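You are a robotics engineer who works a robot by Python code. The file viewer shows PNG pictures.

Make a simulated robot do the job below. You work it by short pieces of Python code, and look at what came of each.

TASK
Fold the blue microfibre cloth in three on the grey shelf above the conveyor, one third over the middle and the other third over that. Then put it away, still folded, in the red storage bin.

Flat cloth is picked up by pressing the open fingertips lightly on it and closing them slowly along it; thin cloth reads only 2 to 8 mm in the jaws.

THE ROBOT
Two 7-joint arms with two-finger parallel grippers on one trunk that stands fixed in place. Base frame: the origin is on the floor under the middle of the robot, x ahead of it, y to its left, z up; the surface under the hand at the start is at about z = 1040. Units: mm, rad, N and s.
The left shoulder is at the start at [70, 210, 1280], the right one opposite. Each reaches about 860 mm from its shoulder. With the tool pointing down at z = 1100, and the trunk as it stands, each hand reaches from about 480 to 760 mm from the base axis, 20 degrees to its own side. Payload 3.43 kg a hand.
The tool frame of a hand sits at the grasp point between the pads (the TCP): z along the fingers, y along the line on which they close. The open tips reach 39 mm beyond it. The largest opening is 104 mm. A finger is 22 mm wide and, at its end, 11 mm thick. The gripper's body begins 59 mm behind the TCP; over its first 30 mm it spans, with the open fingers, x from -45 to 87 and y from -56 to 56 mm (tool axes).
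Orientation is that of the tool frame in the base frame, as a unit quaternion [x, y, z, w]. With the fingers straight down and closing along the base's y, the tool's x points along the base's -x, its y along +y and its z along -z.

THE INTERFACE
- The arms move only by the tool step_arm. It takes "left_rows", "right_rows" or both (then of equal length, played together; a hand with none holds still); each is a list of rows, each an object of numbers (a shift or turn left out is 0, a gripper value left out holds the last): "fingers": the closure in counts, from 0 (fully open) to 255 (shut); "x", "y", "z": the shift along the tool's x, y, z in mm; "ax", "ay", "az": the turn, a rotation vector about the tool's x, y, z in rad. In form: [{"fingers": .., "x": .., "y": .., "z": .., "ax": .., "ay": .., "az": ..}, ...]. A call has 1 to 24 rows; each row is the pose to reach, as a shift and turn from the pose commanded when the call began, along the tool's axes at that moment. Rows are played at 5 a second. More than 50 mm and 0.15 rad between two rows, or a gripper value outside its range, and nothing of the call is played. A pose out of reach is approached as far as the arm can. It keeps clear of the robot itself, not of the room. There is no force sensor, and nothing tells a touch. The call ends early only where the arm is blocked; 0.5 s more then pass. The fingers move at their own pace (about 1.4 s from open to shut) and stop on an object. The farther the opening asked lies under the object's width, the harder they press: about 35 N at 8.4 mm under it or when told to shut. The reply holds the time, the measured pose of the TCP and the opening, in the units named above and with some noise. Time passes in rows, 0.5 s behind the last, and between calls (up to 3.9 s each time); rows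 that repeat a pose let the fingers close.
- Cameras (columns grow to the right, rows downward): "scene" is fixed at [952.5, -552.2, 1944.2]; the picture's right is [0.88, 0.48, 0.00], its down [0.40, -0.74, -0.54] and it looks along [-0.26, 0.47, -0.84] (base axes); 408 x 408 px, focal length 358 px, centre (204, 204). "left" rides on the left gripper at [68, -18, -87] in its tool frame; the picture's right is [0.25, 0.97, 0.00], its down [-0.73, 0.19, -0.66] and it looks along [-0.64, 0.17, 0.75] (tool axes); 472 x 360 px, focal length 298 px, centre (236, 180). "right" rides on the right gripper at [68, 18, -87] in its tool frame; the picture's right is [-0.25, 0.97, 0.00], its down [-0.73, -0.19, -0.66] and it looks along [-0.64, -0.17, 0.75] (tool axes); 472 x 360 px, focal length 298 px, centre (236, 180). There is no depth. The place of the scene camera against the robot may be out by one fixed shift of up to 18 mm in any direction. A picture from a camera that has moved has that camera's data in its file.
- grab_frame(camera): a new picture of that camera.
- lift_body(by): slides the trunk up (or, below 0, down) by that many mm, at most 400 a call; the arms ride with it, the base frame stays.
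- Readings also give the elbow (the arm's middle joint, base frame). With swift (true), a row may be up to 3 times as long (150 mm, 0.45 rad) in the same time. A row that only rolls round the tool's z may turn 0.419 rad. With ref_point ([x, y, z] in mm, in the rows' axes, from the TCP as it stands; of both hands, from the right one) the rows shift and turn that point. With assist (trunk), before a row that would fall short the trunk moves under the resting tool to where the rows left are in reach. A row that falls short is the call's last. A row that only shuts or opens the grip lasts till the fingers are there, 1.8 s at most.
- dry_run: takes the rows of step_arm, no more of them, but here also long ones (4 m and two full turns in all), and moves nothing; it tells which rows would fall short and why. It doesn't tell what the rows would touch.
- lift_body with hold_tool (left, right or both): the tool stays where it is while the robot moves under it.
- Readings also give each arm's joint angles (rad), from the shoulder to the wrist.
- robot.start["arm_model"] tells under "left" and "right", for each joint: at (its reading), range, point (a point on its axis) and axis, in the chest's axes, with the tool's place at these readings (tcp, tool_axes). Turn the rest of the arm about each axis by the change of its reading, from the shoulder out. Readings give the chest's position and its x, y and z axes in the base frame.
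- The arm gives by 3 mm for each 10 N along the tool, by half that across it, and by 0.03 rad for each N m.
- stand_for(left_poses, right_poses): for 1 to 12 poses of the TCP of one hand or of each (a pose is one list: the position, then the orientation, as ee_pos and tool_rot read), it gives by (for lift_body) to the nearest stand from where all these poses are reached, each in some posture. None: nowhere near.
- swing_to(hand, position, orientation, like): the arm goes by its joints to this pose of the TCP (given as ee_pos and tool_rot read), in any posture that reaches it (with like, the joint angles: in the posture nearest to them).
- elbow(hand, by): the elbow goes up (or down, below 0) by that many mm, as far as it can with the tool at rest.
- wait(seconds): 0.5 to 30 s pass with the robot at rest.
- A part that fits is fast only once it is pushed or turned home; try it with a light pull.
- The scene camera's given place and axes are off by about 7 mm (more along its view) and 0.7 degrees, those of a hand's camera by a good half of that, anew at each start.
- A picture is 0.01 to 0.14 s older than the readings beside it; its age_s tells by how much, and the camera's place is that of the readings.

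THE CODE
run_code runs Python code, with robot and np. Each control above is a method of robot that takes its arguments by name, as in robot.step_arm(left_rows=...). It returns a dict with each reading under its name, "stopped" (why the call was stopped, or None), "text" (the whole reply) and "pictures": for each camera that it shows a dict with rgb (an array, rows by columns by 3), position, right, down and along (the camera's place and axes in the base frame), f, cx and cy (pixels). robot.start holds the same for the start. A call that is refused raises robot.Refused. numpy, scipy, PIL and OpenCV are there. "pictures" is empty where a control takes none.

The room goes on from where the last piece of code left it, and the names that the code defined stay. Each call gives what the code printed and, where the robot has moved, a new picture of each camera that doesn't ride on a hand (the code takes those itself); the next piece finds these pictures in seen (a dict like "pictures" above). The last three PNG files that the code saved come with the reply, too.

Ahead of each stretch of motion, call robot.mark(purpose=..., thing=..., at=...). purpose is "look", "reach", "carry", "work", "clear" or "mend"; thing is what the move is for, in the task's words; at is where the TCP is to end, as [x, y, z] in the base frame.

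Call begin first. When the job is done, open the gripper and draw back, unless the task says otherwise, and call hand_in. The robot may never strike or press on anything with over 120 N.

Request:
begin()

```text
The code runs in /workdir/runs/start0.
clock: 0.0
left_ee_pos: [529.3, 81.7, 1330.9]
left_tool_rot: [0.0, 1.0, 0.001, -0.001]
left_width: 103.9
left_joint angles: [2.487, -0.003, -2.288, 1.155, -1.464, 1.091, 2.429]
left_elbow: [302.3, 185.8, 1549.7]
right_ee_pos: [425.7, -311.2, 1319.0]
right_tool_rot: [0.001, 1.0, 0.001, 0.0]
right_width: 104.1
right_joint angles: [-0.325, 2.555, 0.663, 1.77, -1.428, 0.904, 2.346]
right_elbow: [189.9, -391.7, 1566.2]
trunk travel left (down, up): [-775.0, 165.0]
chest position: [4.7, -1.5, 1280.6]
chest axes: [[1.0, 0.0, -0.0036], [0.0, 1.0, 0.0012], [0.0036, -0.0012, 1.0]]
at 0 s; pictures: scene
```

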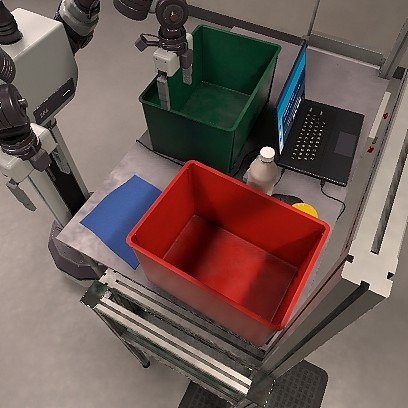

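```python
import numpy as np, cv2
from PIL import Image
print(robot.start.keys())
print({k:(v if k not in('pictures','text') else None) for k,v in robot.start.items()})
def sv(p,name,s=2):
    im=Image.fromarray(p['rgb']); im=im.resize((im.width*s,im.height*s),Image.LANCZOS); im.save(name)
P={}
for c in ['scene','left','right']:
    r=robot.grab_frame(camera=c)
    p=r['pictures'][c]; P[c]=p
    print(c,{k:v for k,v in p.items() if k!='rgb'})
    sv(p,c+'.png',3 if c=='scene' else 2)
```

```text
dict_keys(['stopped', 'text', 'clock', 'left_ee_pos', 'left_tool_rot', 'left_width', 'left_joint angles', 'left_elbow', 'right_ee_pos', 'right_tool_rot', 'right_width', 'right_joint angles', 'right_elbow', 'trunk travel left (down, up)', 'chest position', 'chest axes', 'pictures', 'arm_model'])
{'stopped': None, 'text': None, 'clock': 0.0, 'left_ee_pos': [529.3, 81.7, 1330.9], 'left_tool_rot': [0.0, 1.0, 0.001, -0.001], 'left_width': 103.9, 'left_joint angles': [2.487, -0.003, -2.288, 1.155, -1.464, 1.091, 2.429], 'left_elbow': [302.3, 185.8, 1549.7], 'right_ee_pos': [425.7, -311.2, 1319.0], 'right_tool_rot': [0.001, 1.0, 0.001, 0.0], 'right_width': 104.1, 'right_joint angles': [-0.325, 2.555, 0.663, 1.77, -1.428, 0.904, 2.346], 'right_elbow': [189.9, -391.7, 1566.2], 'trunk travel left (down, up)': [-775.0, 165.0], 'chest position': [4.7, -1.5, 1280.6], 'chest axes': [[1.0, 0.0, -0.0036], [0.0, 1.0, 0.0012], [0.0036, -0.0012, 1.0]], 'pictures': None, 'arm_model': {'left': {'at': [2.48709, -0.00384, -2.2876, 1.15454, -1.46381, 1.09135, 2.42967], 'range': [[-1.15192, 2.96706], [-0.40143, 2.56563], [-2.56563, 2.56563], [0.03491, 2.51327], [-1.46608, 1.46608], [-2.00713, 2.00713], [-3.00197, 3.00197]], 'point': [[65.4, 140.3, 0.3], [65.4, 211.0, 0.2], [130.0, 210.7, 85.0], [296.4,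 187.1, 270.7], [467.7, 42.1, 287.8], [518.9, 85.9, 253.2], [519.2, 85.8, 198.2]], 'axis': [[0.0, -1.0, 0.0012], [-0.7956, 0.0007, 0.6059], [-0.6058, 0.0029, -0.7956], [0.6013, 0.6564, -0.4555], [-0.3435, -0.3023, -0.8892], [-0.6531, 0.7573, -0.0052], [-0.0065, 0.0012, 1.0]], 'slides': [False, False, False, False, False, False, False], 'tcp': [520.2, 85.7, 53.7], 'tool_axes': [[-1.0, 0.0003, -0.0065], [0.0003, 1.0, -0.0012], [0.0065, -0.0012, -1.0]]}, 'right': {'at': [-0.32498, 2.55464, 0.66288, 1.76924, -1.4275, 0.90426, 2.34537], 'range': [[-1.15192, 2.96706], [-0.40143, 2.56563], [-2.56563, 2.56563], [0.03491, 2.51327], [-1.46608, 1.46608], [-2.00713, 2.00713], [-3.00197, 3.00197]], 'point': [[65.4, -137.3, 0.6], [65.4, -208.0, 0.7], [93.4, -266.9, 85.0], [184.7, -388.9, 283.7], [373.2, -265.8, 289.0], [415.2, -308.4, 242.6], [415.6, -308.5, 187.6]], 'axis': [[0.0, -1.0, 0.0012], [-0.9488, 0.0004, 0.3158], [0.263, -0.553, 0.7906], [-0.4461, 0.657, 0.6078], [0.4265, -0.441, 0.7897], [0.7151, 0.699, 0.0042], [0.0072, -0.0014, -1.0]], 'slides': [False, False, False, False, False, False, False], 'tcp': [416.6, -308.7, 43.1], 'tool_axes': [[-1.0, 0.0007, -0.0072], [0.0007, 1.0, -0.0014], [0.0072, -0.0014, -1.0]]}}}
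scene {'position': array([ 952.5, -552.2, 1944.2]), 'right': array([0.8782, 0.4782, 0.    ]), 'down': array([ 0.4037, -0.7414, -0.5361]), 'along': array([-0.2564,  0.4708, -0.8441]), 'f': 357.7, 'cx': 204.0, 'cy': 204.0, 'age_s': 0.067}
left {'position': array([ 462.9,   63.9, 1415.8]), 'right': array([-2.528e-01,  9.676e-01,  8.000e-04]), 'down': array([0.7301, 0.1903, 0.6563]), 'along': array([ 0.6347,  0.1664, -0.7546]), 'f': 297.8, 'cx': 236.0, 'cy': 180.0, 'age_s': 0.053}
right {'position': array([ 358.3, -293.4, 1405.3]), 'right': array([2.529e-01, 9.675e-01, 8.000e-04]), 'down': array([ 0.7297, -0.1913,  0.6564]), 'along': array([ 0.6353, -0.1654, -0.7544]), 'f': 297.8, 'cx': 236.0, 'cy': 180.0, 'age_s': 0.05}
at 0 s; pictures: scene.png, left.png, right.png
```

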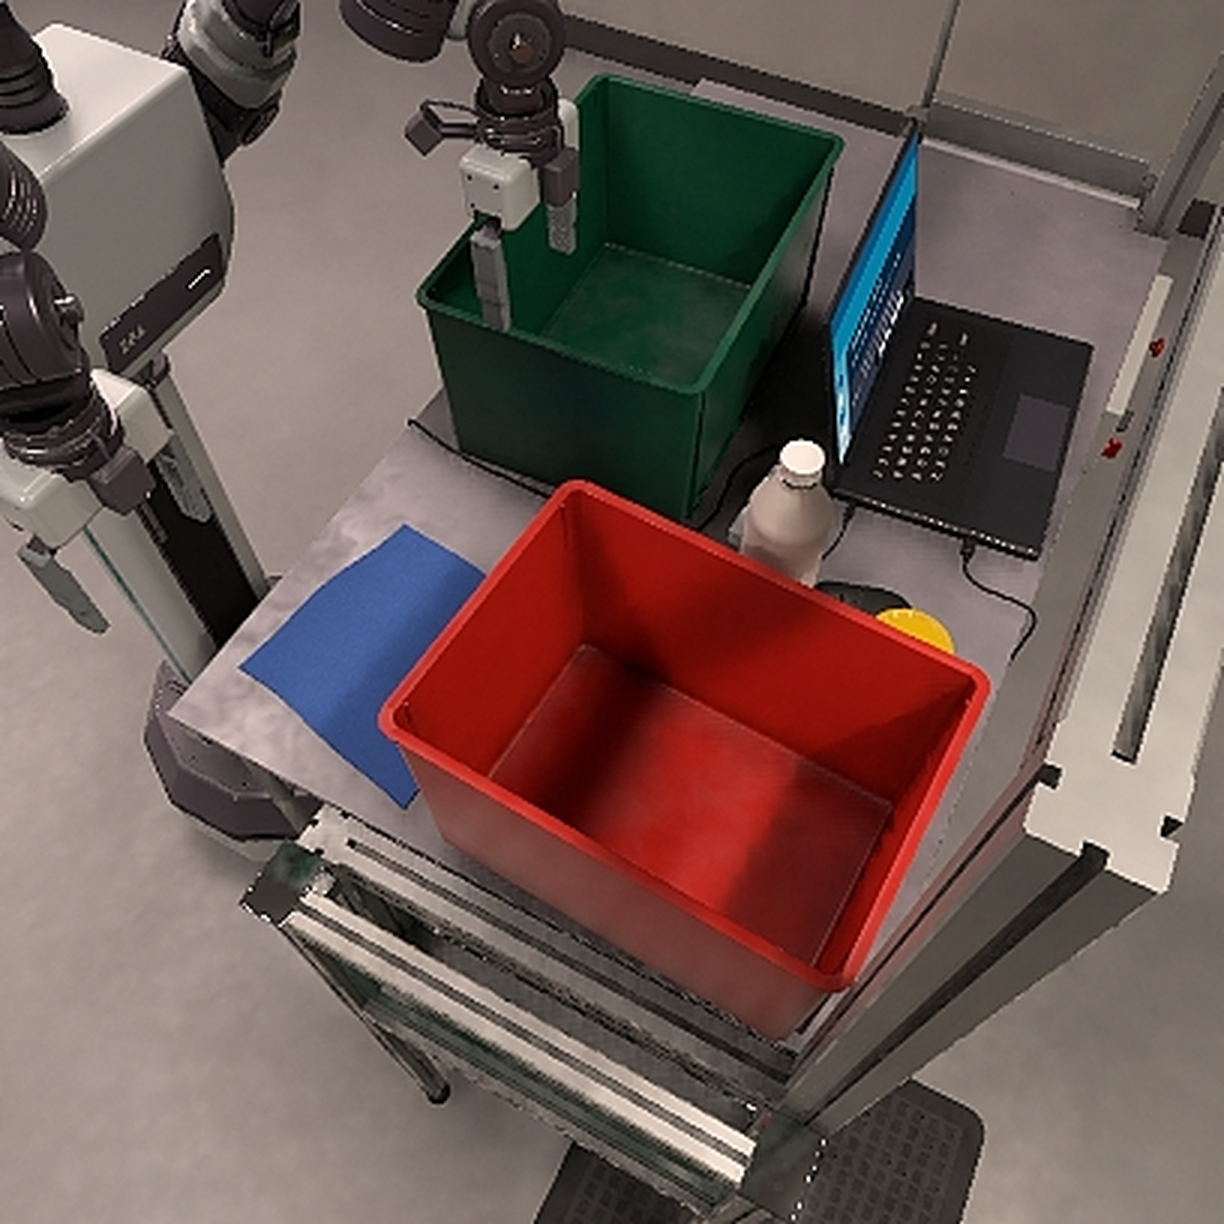

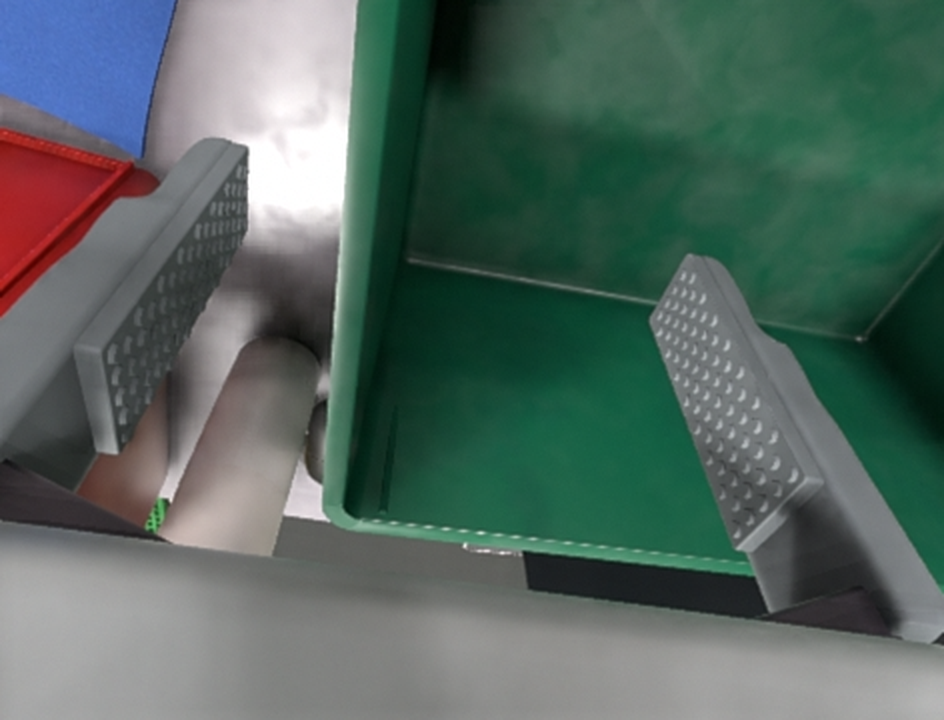

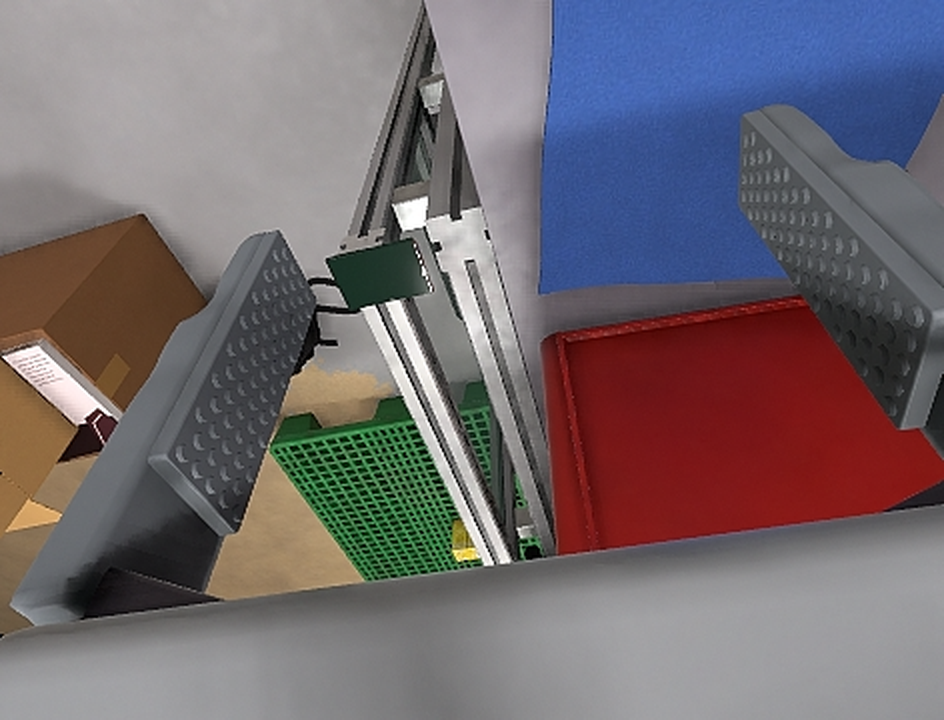

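```python
def ray(p,u,v):
    d=np.array(p['along'])+np.array(p['right'])*(u-p['cx'])/p['f']+np.array(p['down'])*(v-p['cy'])/p['f']
    return d/np.linalg.norm(d)
def hit(p,u,v,z):
    d=ray(p,u,v); o=np.array(p['position']); return o+d*(z-o[2])/d[2]
def proj(p,X):
    X=np.atleast_2d(X)-p['position']; a=X@p['along']
    return np.stack([p['cx']+p['f']*(X@p['right'])/a,p['cy']+p['f']*(X@p['down'])/a],-1)
def tri(obs):
    A=np.zeros((3,3));b=np.zeros(3)
    for p,u,v in obs:
        d=ray(p,u,v);M=np.eye(3)-np.outer(d,d);A+=M;b+=M@p['position']
    X=np.linalg.solve(A,b)
    return X,[np.linalg.norm(np.cross(X-p['position'],ray(p,u,v))) for p,u,v in obs]
def top(p,z,name=None,x0=250,x1=750,y0=-400,y1=100,s=2,grid=50):
    # image up = +x, image left = +y
    xs=x1-(np.arange((x1-x0)*s)+.5)/s; ys=y1-(np.arange((y1-y0)*s)+.5)/s
    X,Y=np.meshgrid(xs,ys,indexing='ij')
    uv=proj(p,np.stack([X.ravel(),Y.ravel(),np.full(X.size,z)],-1)).reshape(X.shape+(2,)).astype(np.float32)
    im=cv2.remap(p['rgb'],uv[...,0]-.5,uv[...,1]-.5,cv2.INTER_CUBIC)
    if grid:
        for x in range(-(-x0//grid)*grid,x1,grid):
            r=int((x1-x)*s); cv2.line(im,(0,r),(im.shape[1],r),(255,255,0),1); cv2.putText(im,str(x),(2,r-2),0,.45,(255,255,0),1)
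        for y in range(-(-y0//grid)*grid,y1,grid):
            c=int((y1-y)*s); cv2.line(im,(c,0),(c,im.shape[0]),(255,255,0),1); cv2.putText(im,str(y),(c+2,12),0,.45,(255,255,0),1)
    if name: Image.fromarray(im).save(name)
    return im
for c in P: top(P[c],1040,'top_'+c+'.png')
S=P['scene'];L=P['left'];R=P['right']
for n,(u,v) in dict(A=(405,525),B=(241,668),C=(405,808),shelfcorner=(168,716)).items(): print(n,hit(S,u/3,v/3,1040))
print('C right',hit(R,539/2,293/2,1040), tri([(S,405/3,808/3),(R,539/2,293/2)]))
print('D left',hit(L,142/2,158/2,1040))
```

```text
A [ 434.65467867  -56.79464323 1040.        ]
B [ 393.69686512 -275.58984025 1040.        ]
C [ 614.56518049 -318.82085461 1040.        ]
shelfcorner [ 366.58857014 -349.28300091 1040.        ]
C right [ 614.87427932 -308.85836736 1040.        ] (array([ 614.71922695, -313.48680502, 1037.70649002]), [np.float64(4.787123816393223), np.float64(4.787123816393294)])
D left [ 665.53633388 -103.02623003 1040.        ]
at 0 s; pictures: top_scene.png, top_left.png, top_right.png
```

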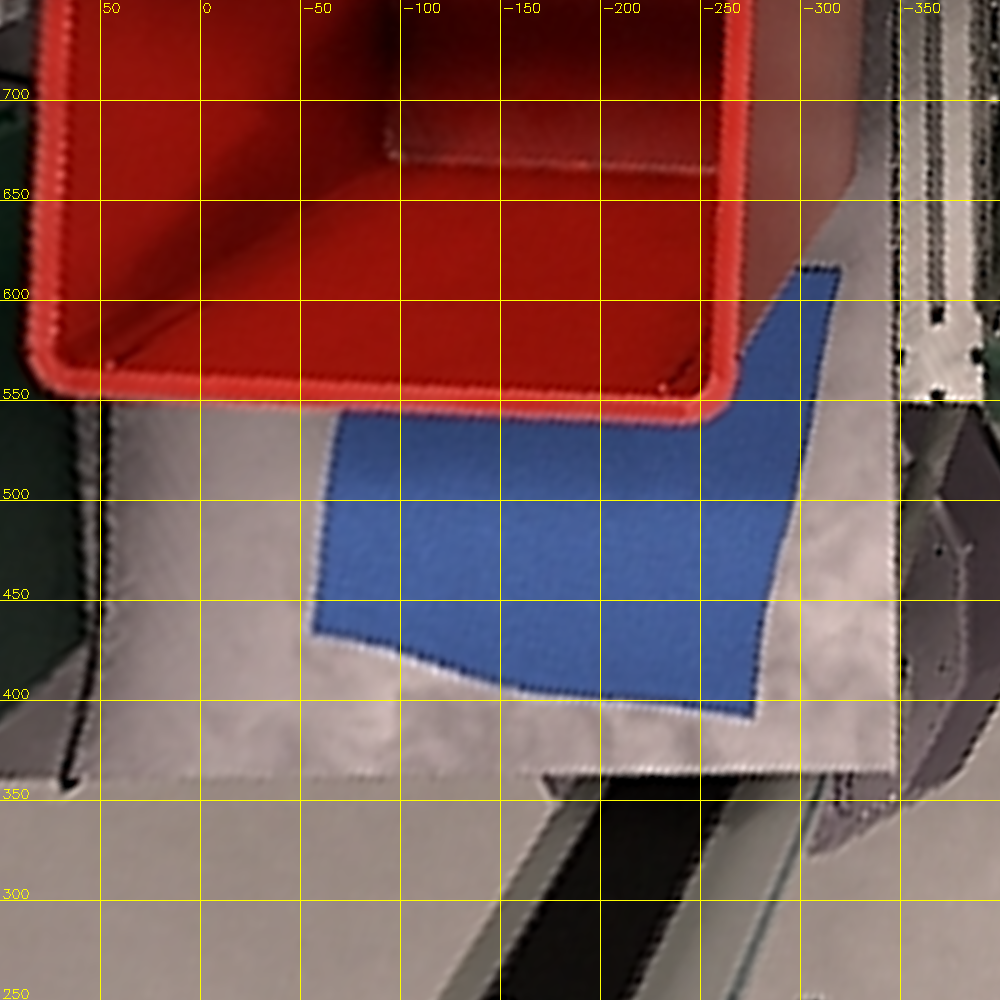

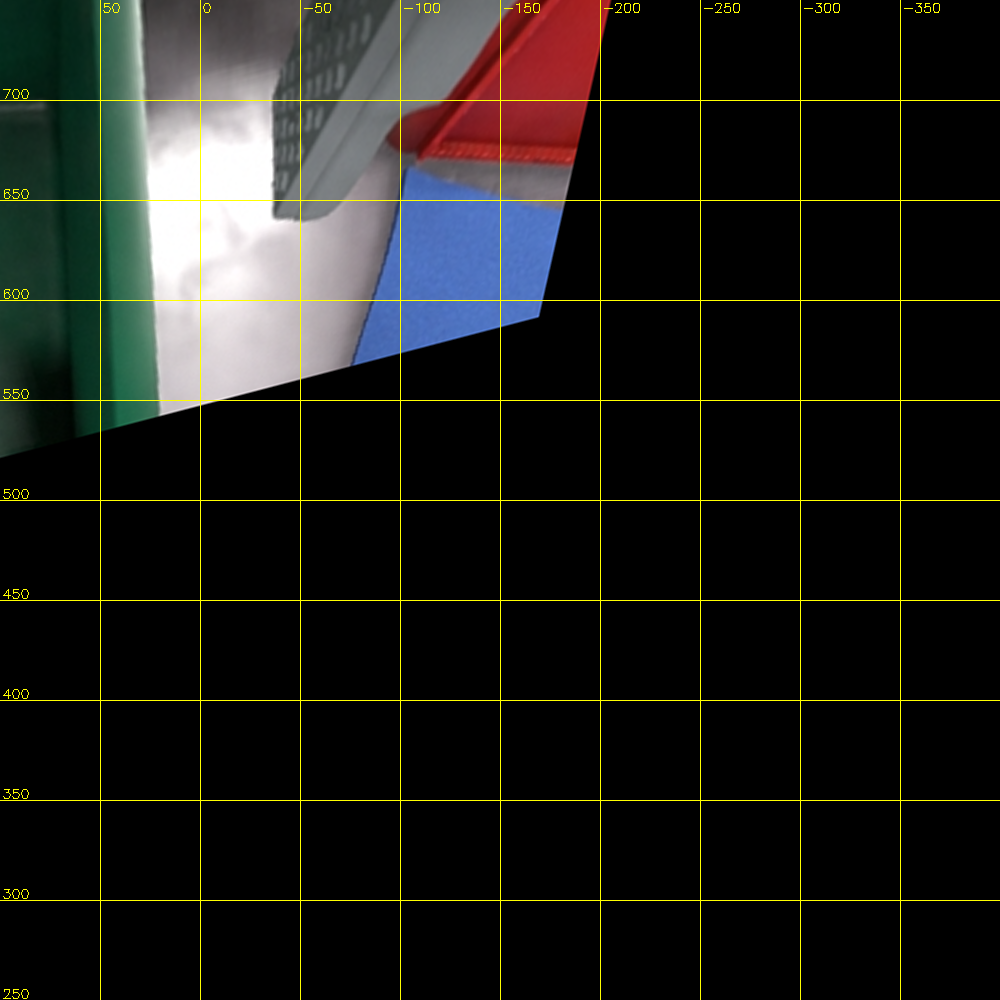

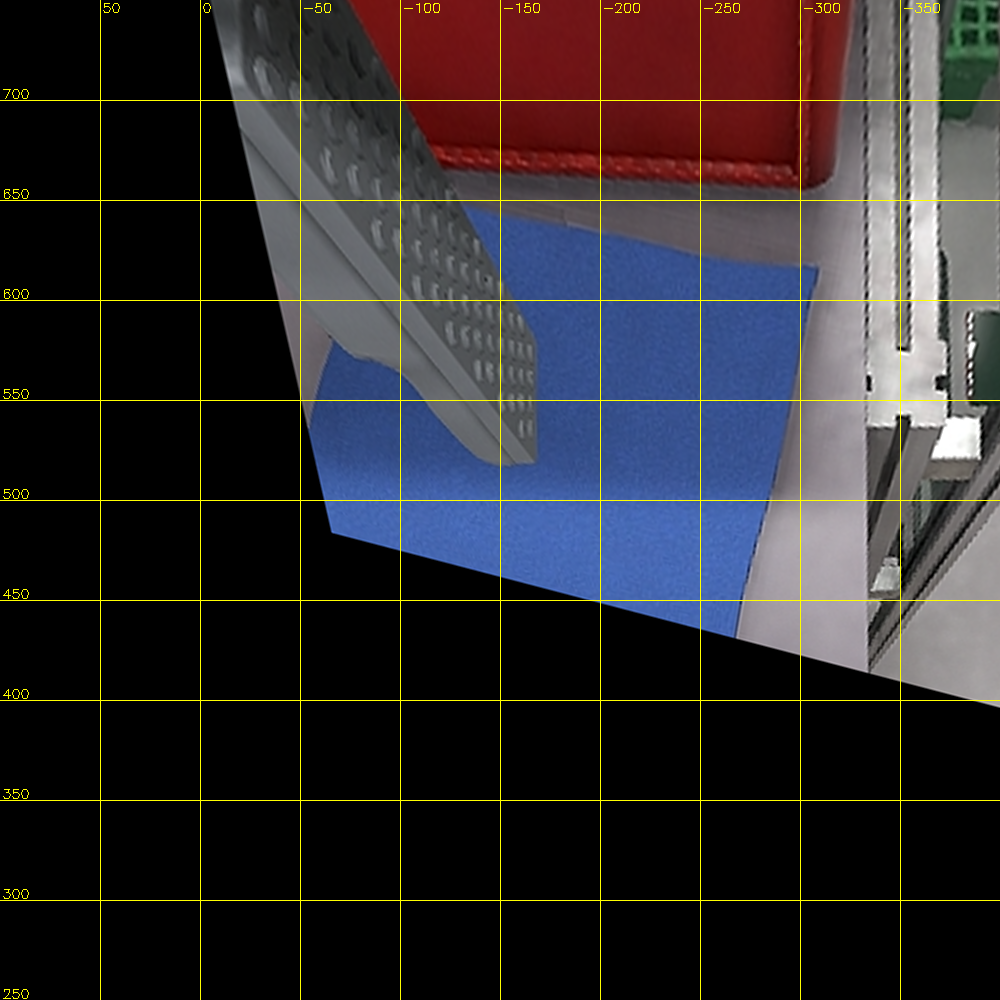

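```python
S=P['scene']
print('floor inner', [hit(S,u/3,v/3,1043).round(0) for u,v in [(583,645),(890,803),(490,778),(808,965)]])
print('outer bottom',[hit(S,u/3,v/3,1040).round(0) for u,v in [(445,843),(780,1037)]])
for z in [1200,1220,1240,1260,1280]:
    c=np.array([hit(S,u/3,v/3,z) for u,v in [(374,722),(572,473),(996,678),(848,1001)]])
    print(z,c[:,:2].round(0).tolist(),c.mean(0).round(0))
print('green', tri([(S,700/3,397/3),(L,325/2,528/2)]))
for z in [1220,1240,1260]:
    c=np.array([hit(S,u/3,v/3,z) for u,v in [(412,298),(600,70),(848,137),(700,397)]])
    print(z,c[:,:2].round(0).tolist())
print('green bottom',[hit(S,u/3,v/3,1040).round(0) for u,v in [(458,450),(695,525)]])
print('cap',tri([(S,243/3,905/3),(R,328/2,258/2)]),tri([(S,278/3,922/3),(R,352/2,310/2)]),tri([(S,287/3,840/3),(R,413/2,240/2)]))
print('post',tri([(S,325/3,808/3),(R,482/2,207/2)]))
im=Image.fromarray(S['rgb']).crop((110,140,350,360)).resize((1200,1100),Image.LANCZOS); im.save('a.png')
im=Image.fromarray(R['rgb']).crop((240,0,472,180)).resize((1160,900),Image.LANCZOS); im.save('b.png')
am=robot.start['arm_model']['right']; pts=np.array(am['point']); print(np.linalg.norm(np.diff(np.vstack([pts,am['tcp']]),axis=0),axis=1))
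```

```text
floor inner [array([ 672.,  -97., 1043.]), array([ 994., -108., 1043.]), array([ 667., -259., 1043.]), array([ 985., -275., 1043.])]
outer bottom [array([ 664., -329., 1040.]), array([ 988., -336., 1040.])]
1200 [[613.0, -313.0], [624.0, -25.0], [1023.0, -46.0], [1012.0, -332.0]] [ 818. -179. 1200.]
1220 [[622.0, -320.0], [633.0, -39.0], [1021.0, -60.0], [1010.0, -338.0]] [ 822. -189. 1220.]
1240 [[632.0, -326.0], [642.0, -53.0], [1019.0, -73.0], [1009.0, -344.0]] [ 825. -199. 1240.]
1260 [[641.0, -332.0], [651.0, -67.0], [1017.0, -87.0], [1007.0, -350.0]] [ 829. -209. 1260.]
1280 [[650.0, -339.0], [660.0, -81.0], [1015.0, -101.0], [1006.0, -356.0]] [ 833. -219. 1280.]
green (array([ 706.78630055,   58.51634028, 1261.61697312]), [np.float64(0.4237862806871337), np.float64(0.42378628068731883)])
1220 [[385.0, 79.0], [359.0, 509.0], [664.0, 527.0], [692.0, 95.0]]
1240 [[401.0, 61.0], [375.0, 479.0], [672.0, 497.0], [699.0, 77.0]]
1260 [[417.0, 44.0], [391.0, 450.0], [680.0, 467.0], [706.0, 59.0]]
green bottom [array([ 427.,   57., 1040.]), array([ 703.,   89., 1040.])]
cap (array([ 545.79852588, -452.85237526, 1039.34245199]), [np.float64(5.122207114038421), np.float64(5.122207114038386)]) (array([ 585.59491725, -450.28035462, 1049.76600975]), [np.float64(6.152240293598276), np.float64(6.152240293598344)]) (array([ 544.68522256, -389.0344541 , 1044.46607578]), [np.float64(5.439214347951093), np.float64(5.439214347951289)])
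post (array([ 544.75608219, -341.79102542, 1019.4405965 ]), [np.float64(7.0383770447181995), np.float64(7.038377044718107)])
[ 70.70007072 106.5818934  250.40243609 225.19757992  75.70812374
  55.00154543 144.50359857]
at 0 s; pictures: a.png, b.png
```

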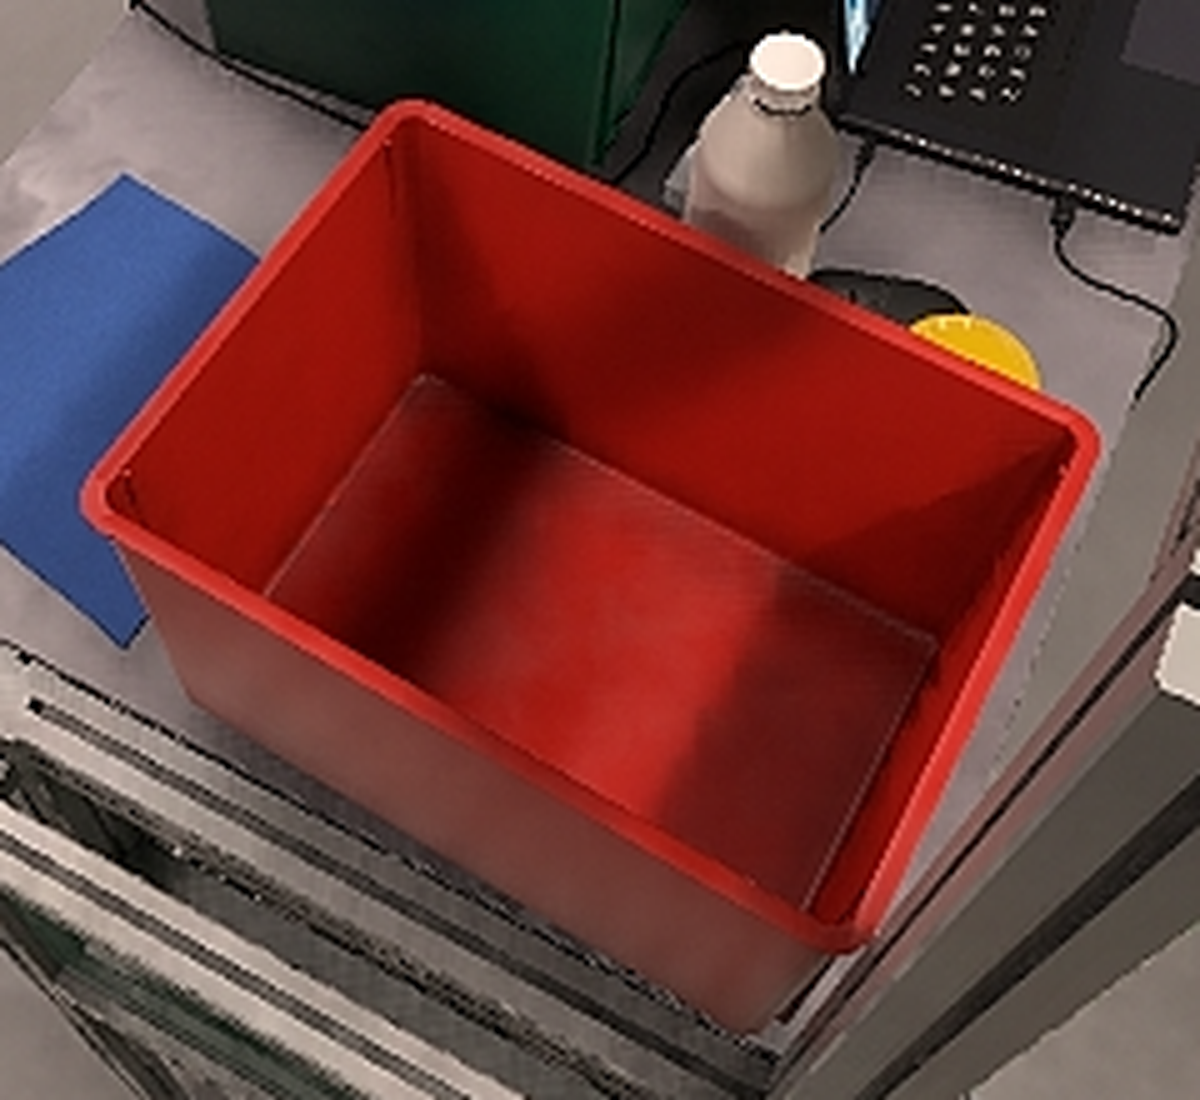

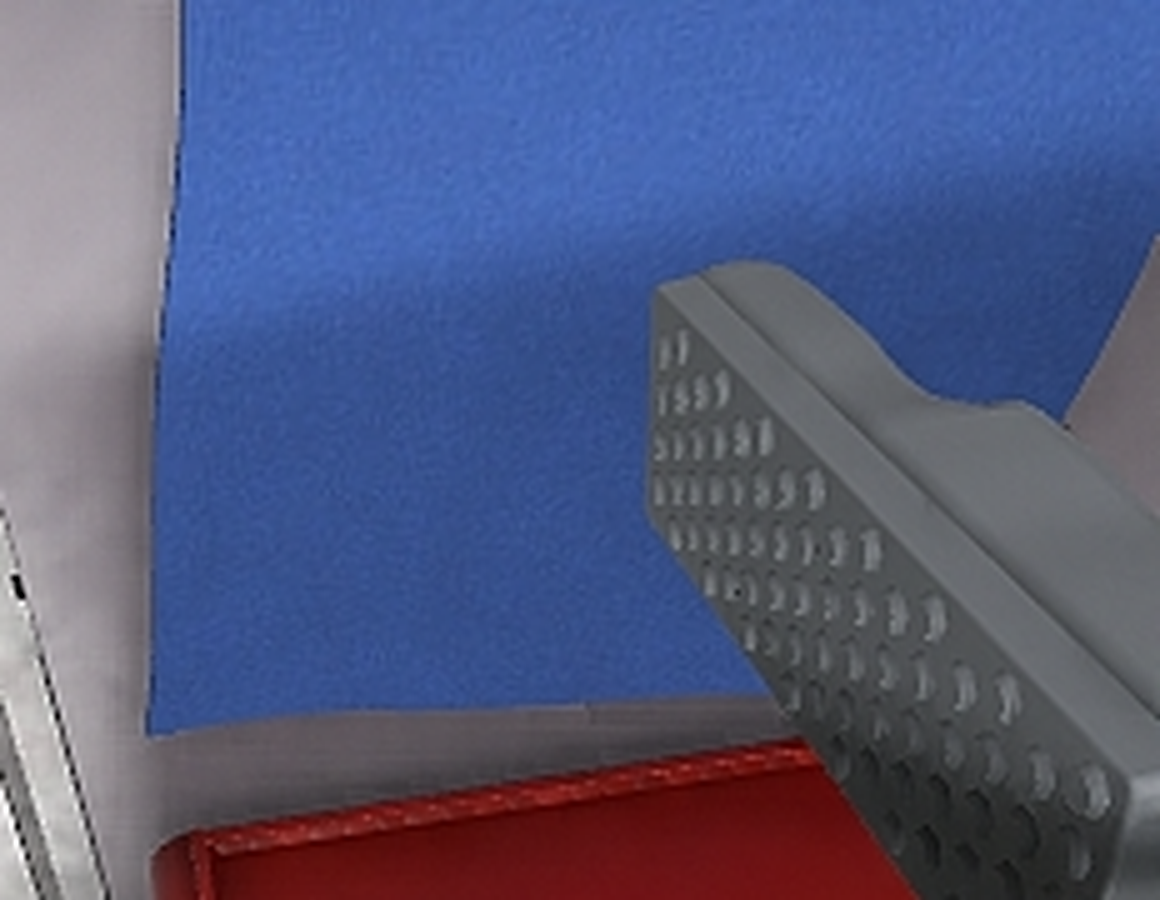

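```python
import time
from scipy.spatial.transform import Rotation as Rot, Slerp
from scipy.optimize import least_squares
AM=robot.start['arm_model']
CH0=np.array(robot.start['chest position']); CA0=np.array(robot.start['chest axes']).T
def fk(h,q,dz=0,ch=None,ca=None):
    m=AM[h]; Rm=np.eye(3); t=np.zeros(3); pts=[];axs=[]
    for i in range(7):
        p=np.array(m['point'][i]); a=np.array(m['axis'][i]); a=a/np.linalg.norm(a)
        pts.append(Rm@p+t); axs.append(Rm@a)
        Ri=Rot.from_rotvec(a*(q[i]-m['at'][i])).as_matrix()
        t=t+Rm@(p-Ri@p); Rm=Rm@Ri
    tcp=Rm@np.array(m['tcp'])+t; T=Rm@np.array(m['tool_axes']).T
    c=(CH0 if ch is None else ch)+[0,0,dz]; A=CA0 if ca is None else ca
    return A@tcp+c, A@T, np.array(pts)@A.T+c
for h in ['left','right']:
    print(fk(h,robot.start[h+'_joint angles'])[0],robot.start[h+'_ee_pos'])
R0=np.diag([-1.,1,-1])
def ori(yaw=0,lean=0,roll=0):
    # lean>0: body towards robot (tips point forward); yaw about base z
    return Rot.from_euler('z',yaw,degrees=True).as_matrix()@Rot.from_euler('y',-lean,degrees=True).as_matrix()@R0@Rot.from_euler('z',roll,degrees=True).as_matrix()
print(ori(0,30)[:,2])
def ik(h,pos,Rt,q0,dz=0,w=0.5):
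    rg=np.array(AM[h]['range'])
    def f(q):
        p,T,_=fk(h,q,dz); return np.r_[p-pos,200*Rot.from_matrix(T@Rt.T).as_rotvec(),w*(q-q0)]
    s=least_squares(f,np.clip(q0,rg[:,0]+1e-3,rg[:,1]-1e-3),bounds=(rg[:,0],rg[:,1]))
    return s.x,np.linalg.norm(s.fun[:6])
# finger tips in the hand cameras
for h in ['left','right']:
    p=P[h]; pos=np.array(robot.start[h+'_ee_pos']); T=Rot.from_quat(robot.start[h+'_tool_rot']).as_matrix()
    pts=[pos+T@np.array([x,y,39]) for y in(-52,52) for x in (11,-11)]
    print(h,(proj(p,pts)*2).round(0).tolist())
im=Image.fromarray(S['rgb']).crop((100,0,230,130)).resize((1040,1040),Image.LANCZOS); im.save('a.png')
im=Image.fromarray(S['rgb']).crop((0,70,110,230)).resize((880,1280),Image.LANCZOS); im.save('b.png')
r=robot.dry_run(right_rows=[dict(x=-100,y=50,z=100)]); print(r['text'])
```

```text
[ 525.14654265   84.61741946 1332.44754226] [529.3, 81.7, 1330.9]
[ 421.28177939 -310.24646014 1321.7348975 ] [425.7, -311.2, 1319.0]
[ 0.5        0.        -0.8660254]
left [[244.0, 130.0], [243.0, 223.0], [700.0, 243.0], [657.0, 316.0]]
right [[248.0, 243.0], [289.0, 315.0], [698.0, 133.0], [699.0, 225.0]]
right hand would fall short: row 1 (row 1: joint 2, 5 at its end (1 is at the shoulder); short by 31.0 mm and 0.0 rad; another posture of the arm reaches the last pose; with assist the robot looks for a place from which the rows are in reach)
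at 0 s; pictures: scene, a.png, b.png
```

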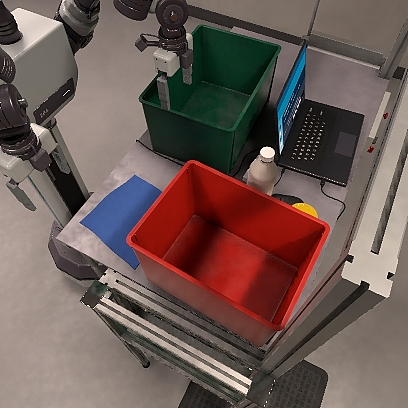

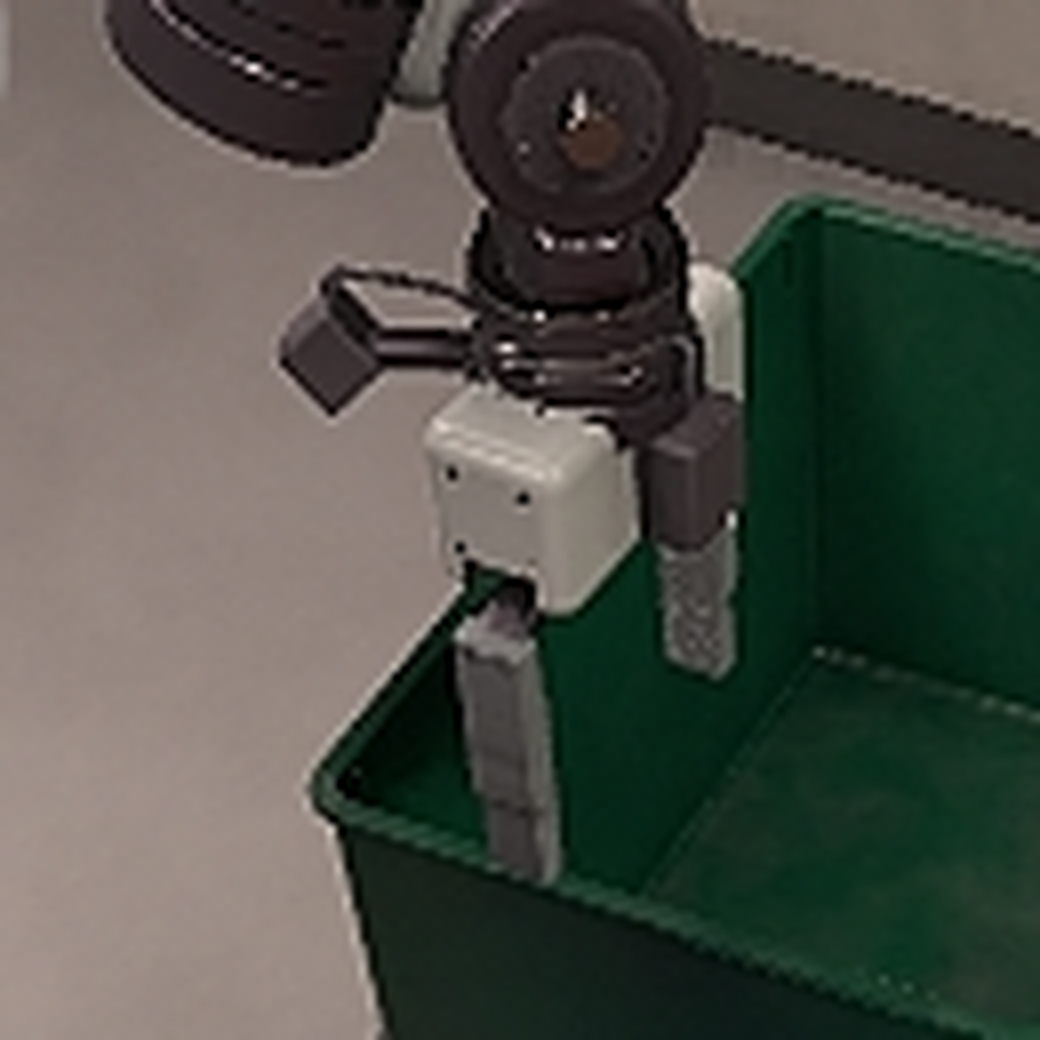

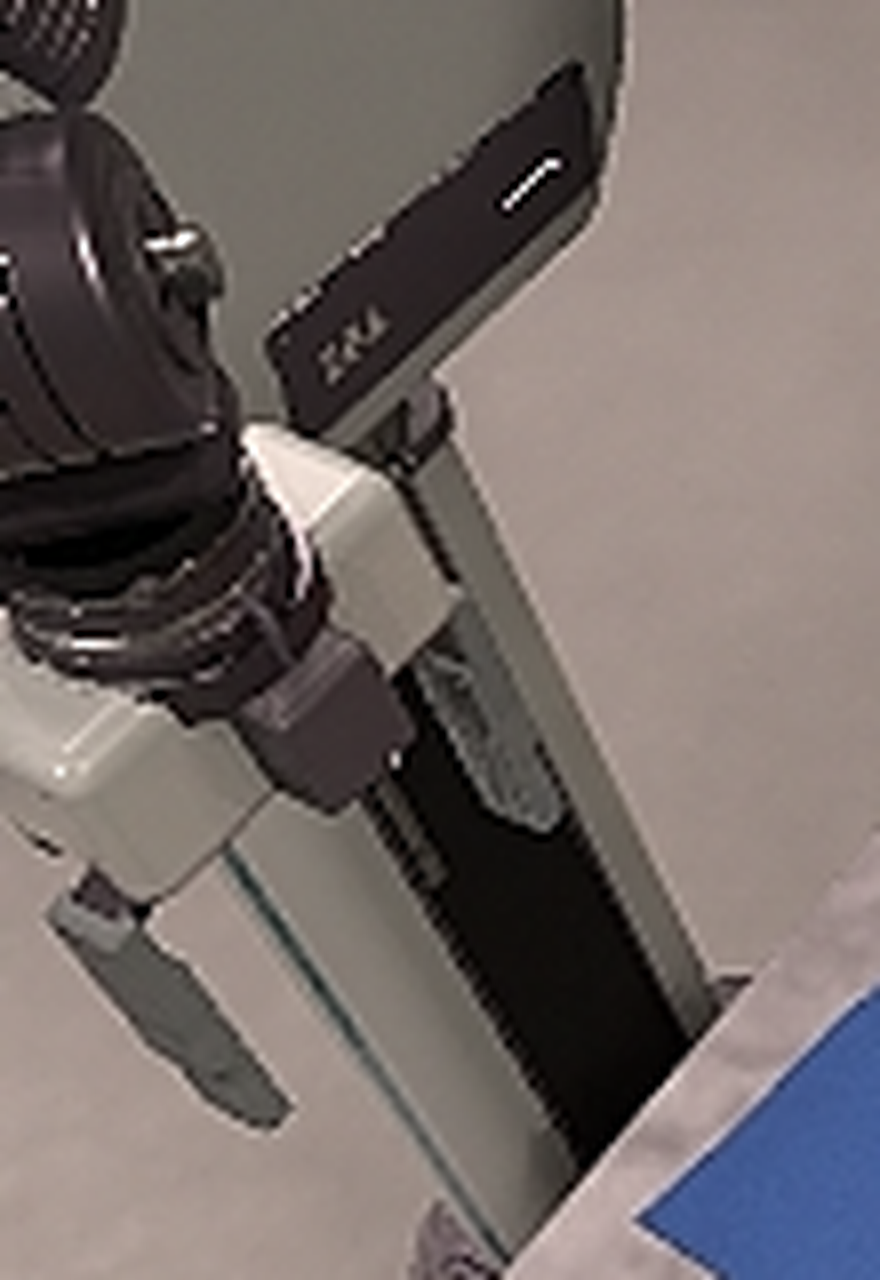

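```python
def rv(a,th):
    K=np.array([[0,-a[2],a[1]],[a[2],0,-a[0]],[-a[1],a[0],0]]); return np.eye(3)+np.sin(th)*K+(1-np.cos(th))*K@K
MD={h:dict(p=np.array(AM[h]['point']),a=np.array(AM[h]['axis'])/np.linalg.norm(AM[h]['axis'],axis=1)[:,None],at=np.array(AM[h]['at']),rg=np.array(AM[h]['range']),tcp=np.array(AM[h]['tcp']),T=Rot.from_matrix(np.array(AM[h]['tool_axes']).T).as_matrix()) for h in AM}
def fk2(h,q,dz=0):
    m=MD[h]; Rm=np.eye(3); t=np.zeros(3); pts=np.zeros((7,3));axs=np.zeros((7,3))
    for i in range(7):
        p=m['p'][i]; a=m['a'][i]; pts[i]=Rm@p+t; axs[i]=Rm@a
        Ri=rv(a,q[i]-m['at'][i]); t=t+Rm@(p-Ri@p); Rm=Rm@Ri
    c=CH0+[0,0,dz]
    return CA0@(Rm@m['tcp']+t)+c, CA0@Rm@m['T'], pts@CA0.T+c, axs@CA0.T
def ik2(h,pos,Rt,q0,dz=0,it=60,margin=0.02):
    m=MD[h]; lo=m['rg'][:,0]+margin; hi=m['rg'][:,1]-margin; q=np.clip(np.array(q0,float),lo,hi)
    for k in range(it):
        p,T,pts,axs=fk2(h,q,dz)
        e=np.r_[pos-p,200*Rot.from_matrix(Rt@T.T).as_rotvec()]
        if np.linalg.norm(e)<0.2: break
        J=np.vstack([np.cross(axs,p-pts).T,200*axs.T])
        free=np.ones(7,bool)
        for _ in range(3):
            Jf=J*free; dq=Jf.T@np.linalg.solve(Jf@Jf.T+100*np.eye(6),e)
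            bad=((q<=lo+1e-9)&(dq<0))|((q>=hi-1e-9)&(dq>0))
            if not bad.any(): break
            free&=~bad
        n=np.abs(dq).max()
        if n>0.3: dq*=0.3/n
        q=np.clip(q+dq,lo,hi)
    return q,np.linalg.norm(e)
rng=np.random.default_rng(0)
def sols(h,pos,Rt,dz=0,n=40):
    out=[]
    for i in range(n):
        q0=rng.uniform(MD[h]['rg'][:,0],MD[h]['rg'][:,1]); q,e=ik2(h,pos,Rt,q0,dz)
        if e<0.5: out.append(q)
    return out
def tcp_from_tip(tip,T): return np.array(tip,float)-39*T[:,2]
cases=[('left',(645,-135,1040),-11,22),('right',(612,-280,1040),-11,22),('left',(505,-108,1065),-11,45),('right',(472,-253,1065),-11,45),
('left',(438,-85,1040),-11,40),('right',(408,-235,1040),-11,40),('left',(580,-113,1065),-11,0),('right',(550,-263,1065),-11,0)]
t0=time.time()
for dz in [0,165]:
  for h,tip,yaw,lean in cases:
    T=ori(yaw,lean); ss=sols(h,tcp_from_tip(tip,T),T,dz,30)
    print(dz,h,tip,lean,len(ss))
    ss.sort(key=lambda q:fk2(h,q,dz)[2][3][2])
    for q in (ss[:1]+ss[len(ss)//2:len(ss)//2+1]+ss[-1:]): print('     ',q.round(2),fk2(h,q,dz)[2][3].round(0))
print(time.time()-t0)
```

```text
0 left (645, -135, 1040) 22 3
      [ 1.58 -0.34 -1.22  0.56 -1.45 -0.53  2.18] [ 395.   64. 1296.]
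      [ 1.89 -0.35 -2.14  0.91 -1.02  0.3   2.76] [ 383.   63. 1368.]
      [ 1.94 -0.37 -2.25  0.95 -0.91  0.37  2.85] [ 378.   59. 1378.]
0 right (612, -280, 1040) 22 12
      [ 1.73  0.74 -1.63  1.66 -1.44 -0.22  2.67] [ 350. -426. 1323.]
      [-1.04  2.53  0.83  1.73 -0.97 -0.01  2.83] [ 341. -397. 1417.]
      [-1.01  2.55  0.77  1.74 -0.93  0.01  2.84] [ 341. -391. 1424.]
0 left (505, -108, 1065) 45 3
      [ 2.16 -0.31 -2.06  2.   -1.14 -0.43 -2.59] [ 352.   75. 1452.]
      [ 2.28 -0.38 -2.17  2.02 -0.97 -0.39 -2.54] [ 325.   54. 1476.]
      [ 2.28 -0.38 -2.17  2.02 -0.97 -0.39 -2.54] [ 325.   54. 1476.]
0 right (472, -253, 1065) 45 0
0 left (438, -85, 1040) 40 6
      [ 2.01 -0.3  -1.89  2.2  -1.44 -0.43 -2.36] [ 373.   76. 1413.]
      [ 2.21 -0.38 -2.04  2.21 -1.15 -0.4  -2.34] [ 335.   52. 1460.]
      [ 2.21 -0.38 -2.04  2.21 -1.15 -0.4  -2.34] [ 335.   52. 1460.]
0 right (408, -235, 1040) 40 0
0 left (580, -113, 1065) 0 0
0 right (550, -263, 1065) 0 7
      [ 1.97  0.61 -1.96  1.51 -1.45  0.34  2.62] [ 357. -389. 1391.]
      [-1.13  2.55  1.11  1.52 -1.39  0.37  2.64] [ 355. -386. 1401.]
      [ 2.26 -0.21  2.55  1.64  0.73  0.62 -2.74] [ 358. -152. 1483.]
165 left (645, -135, 1040) 22 13
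      [ 0.79 -0.38 -0.57  0.9   0.09 -1.41  0.4 ] [ 318.   62. 1236.]
      [ 0.82 -0.35 -0.57  0.9  -0.15 -1.41  0.63] [ 326.   72. 1240.]
      [ 1.34 -0.37 -1.57  0.47 -1.08 -0.39  2.11] [ 382.   54. 1371.]
165 right (612, -280, 1040) 22 11
      [ 0.45  0.11 -0.02  1.63  0.27 -1.71 -0.08] [ 252. -247. 1141.]
      [ 1.02  0.67 -0.99  1.46 -1.42 -0.72  2.28] [ 329. -410. 1306.]
      [ 1.78 -0.29  2.47  1.61  0.56 -0.18 -2.68] [ 413. -126. 1494.]
165 left (505, -108, 1065) 45 5
      [ 0.62 -0.08 -0.94  1.72 -1.44 -1.66  2.23] [ 290.  157. 1170.]
      [ 0.76  0.11 -1.49  1.84  0.29 -1.59  1.06] [ 318.  218. 1190.]
      [ 0.9  -0.03 -1.84  1.72  1.45 -1.66  0.28] [ 342.  170. 1219.]
165 right (472, -253, 1065) 45 8
      [-0.01 -0.02  0.38  2.33 -1.29 -1.45  1.14] [  94. -212. 1090.]
      [ 0.15  0.84 -0.73  2.33  0.06 -1.45  1.13] [ 130. -461. 1201.]
      [ 1.22  0.88 -2.33  2.33  1.05 -1.45  1.14] [ 292. -469. 1342.]
165 left (438, -85, 1040) 40 13
      [ 0.29 -0.12 -0.73  1.91 -1.45 -1.82  1.94] [ 193.  146. 1117.]
      [ 1.    0.03 -2.08  1.93  1.22 -1.78  0.76] [ 362.  194. 1242.]
      [ 1.55 -0.38 -2.22  1.91 -1.39 -0.81 -2.45] [ 390.   55. 1421.]
165 right (408, -235, 1040) 40 12
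      [-0.2  -0.13  0.39  2.44 -1.14 -1.45  0.94] [  27. -174. 1094.]
      [ 0.43  0.99 -1.23  2.42 -0.08 -1.53  1.61] [ 170. -491. 1252.]
      [ 1.49 -0.34  2.48  2.45  1.44 -1.41  2.53] [ 408. -109. 1393.]
165 left (580, -113, 1065) 0 0
165 right (550, -263, 1065) 0 8
      [ 1.45  0.64 -1.61  1.38 -1.45 -0.07  2.51] [ 372. -396. 1409.]
      [ 1.64 -0.38  1.98  1.45  1.19  0.11 -2.46] [ 410. -103. 1457.]
      [ 1.68 -0.37  2.06  1.47  1.13  0.14 -2.49] [ 411. -107. 1468.]
28.95829463005066
at 0 s; pictures: none, as the robot has not moved
```

```python
def spheres(h,q,dz=0,w=50):
    p,T,pts,axs=fk2(h,q,dz); C=[];r=[];tag=[]
    def add(c,rr,t): C.append(c);r.append(rr);tag.append(t)
    for s in np.linspace(0.3,1,5): add(pts[1]+s*(pts[3]-pts[1]),52,0)
    for s in np.linspace(.2,1,5): add(pts[3]+s*(pts[4]-pts[3]),44,1)
    for s in (-22,0,22): add(pts[4]+s*axs[4],46,2)
    for s in (-14,14): add(pts[5]+s*axs[5],40,3)
    for z in (-165,-140,-118): add(p+T@[0,0,z],35,4)
    for y in (-36,0,36):
        for z in (-78,-95): add(p+T@[0,y,z],27,5)
    for z in (-82,-100): add(p+T@[-30,0,z],19,5)
    sy=-18 if h=='left' else 18
    add(p+T@[74,sy,-93],21,6); add(p+T@[60,sy,-115],18,6)
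    for s in (-1,1):
        for z in (-45,-20,5): add(p+T@[0,s*(w/2+8),z],14,7)
    return np.array(C),np.array(r),np.array(tag)
im=np.array(Image.fromarray(S['rgb']).resize((408*5,408*5),Image.LANCZOS))
for h in AM:
    C,r,tg=spheres(h,robot.start[h+'_joint angles'],0,104); uv=proj(S,C)*5; d=(C-S['position'])@S['along']
    for (u,v),rr,dd in zip(uv,r,d): cv2.circle(im,(int(u),int(v)),int(rr*S['f']/dd*5),(255,255,0),1)
Image.fromarray(im[:1150,:1150]).save('a.png')
```

```text
at 0 s; pictures: a.png
```

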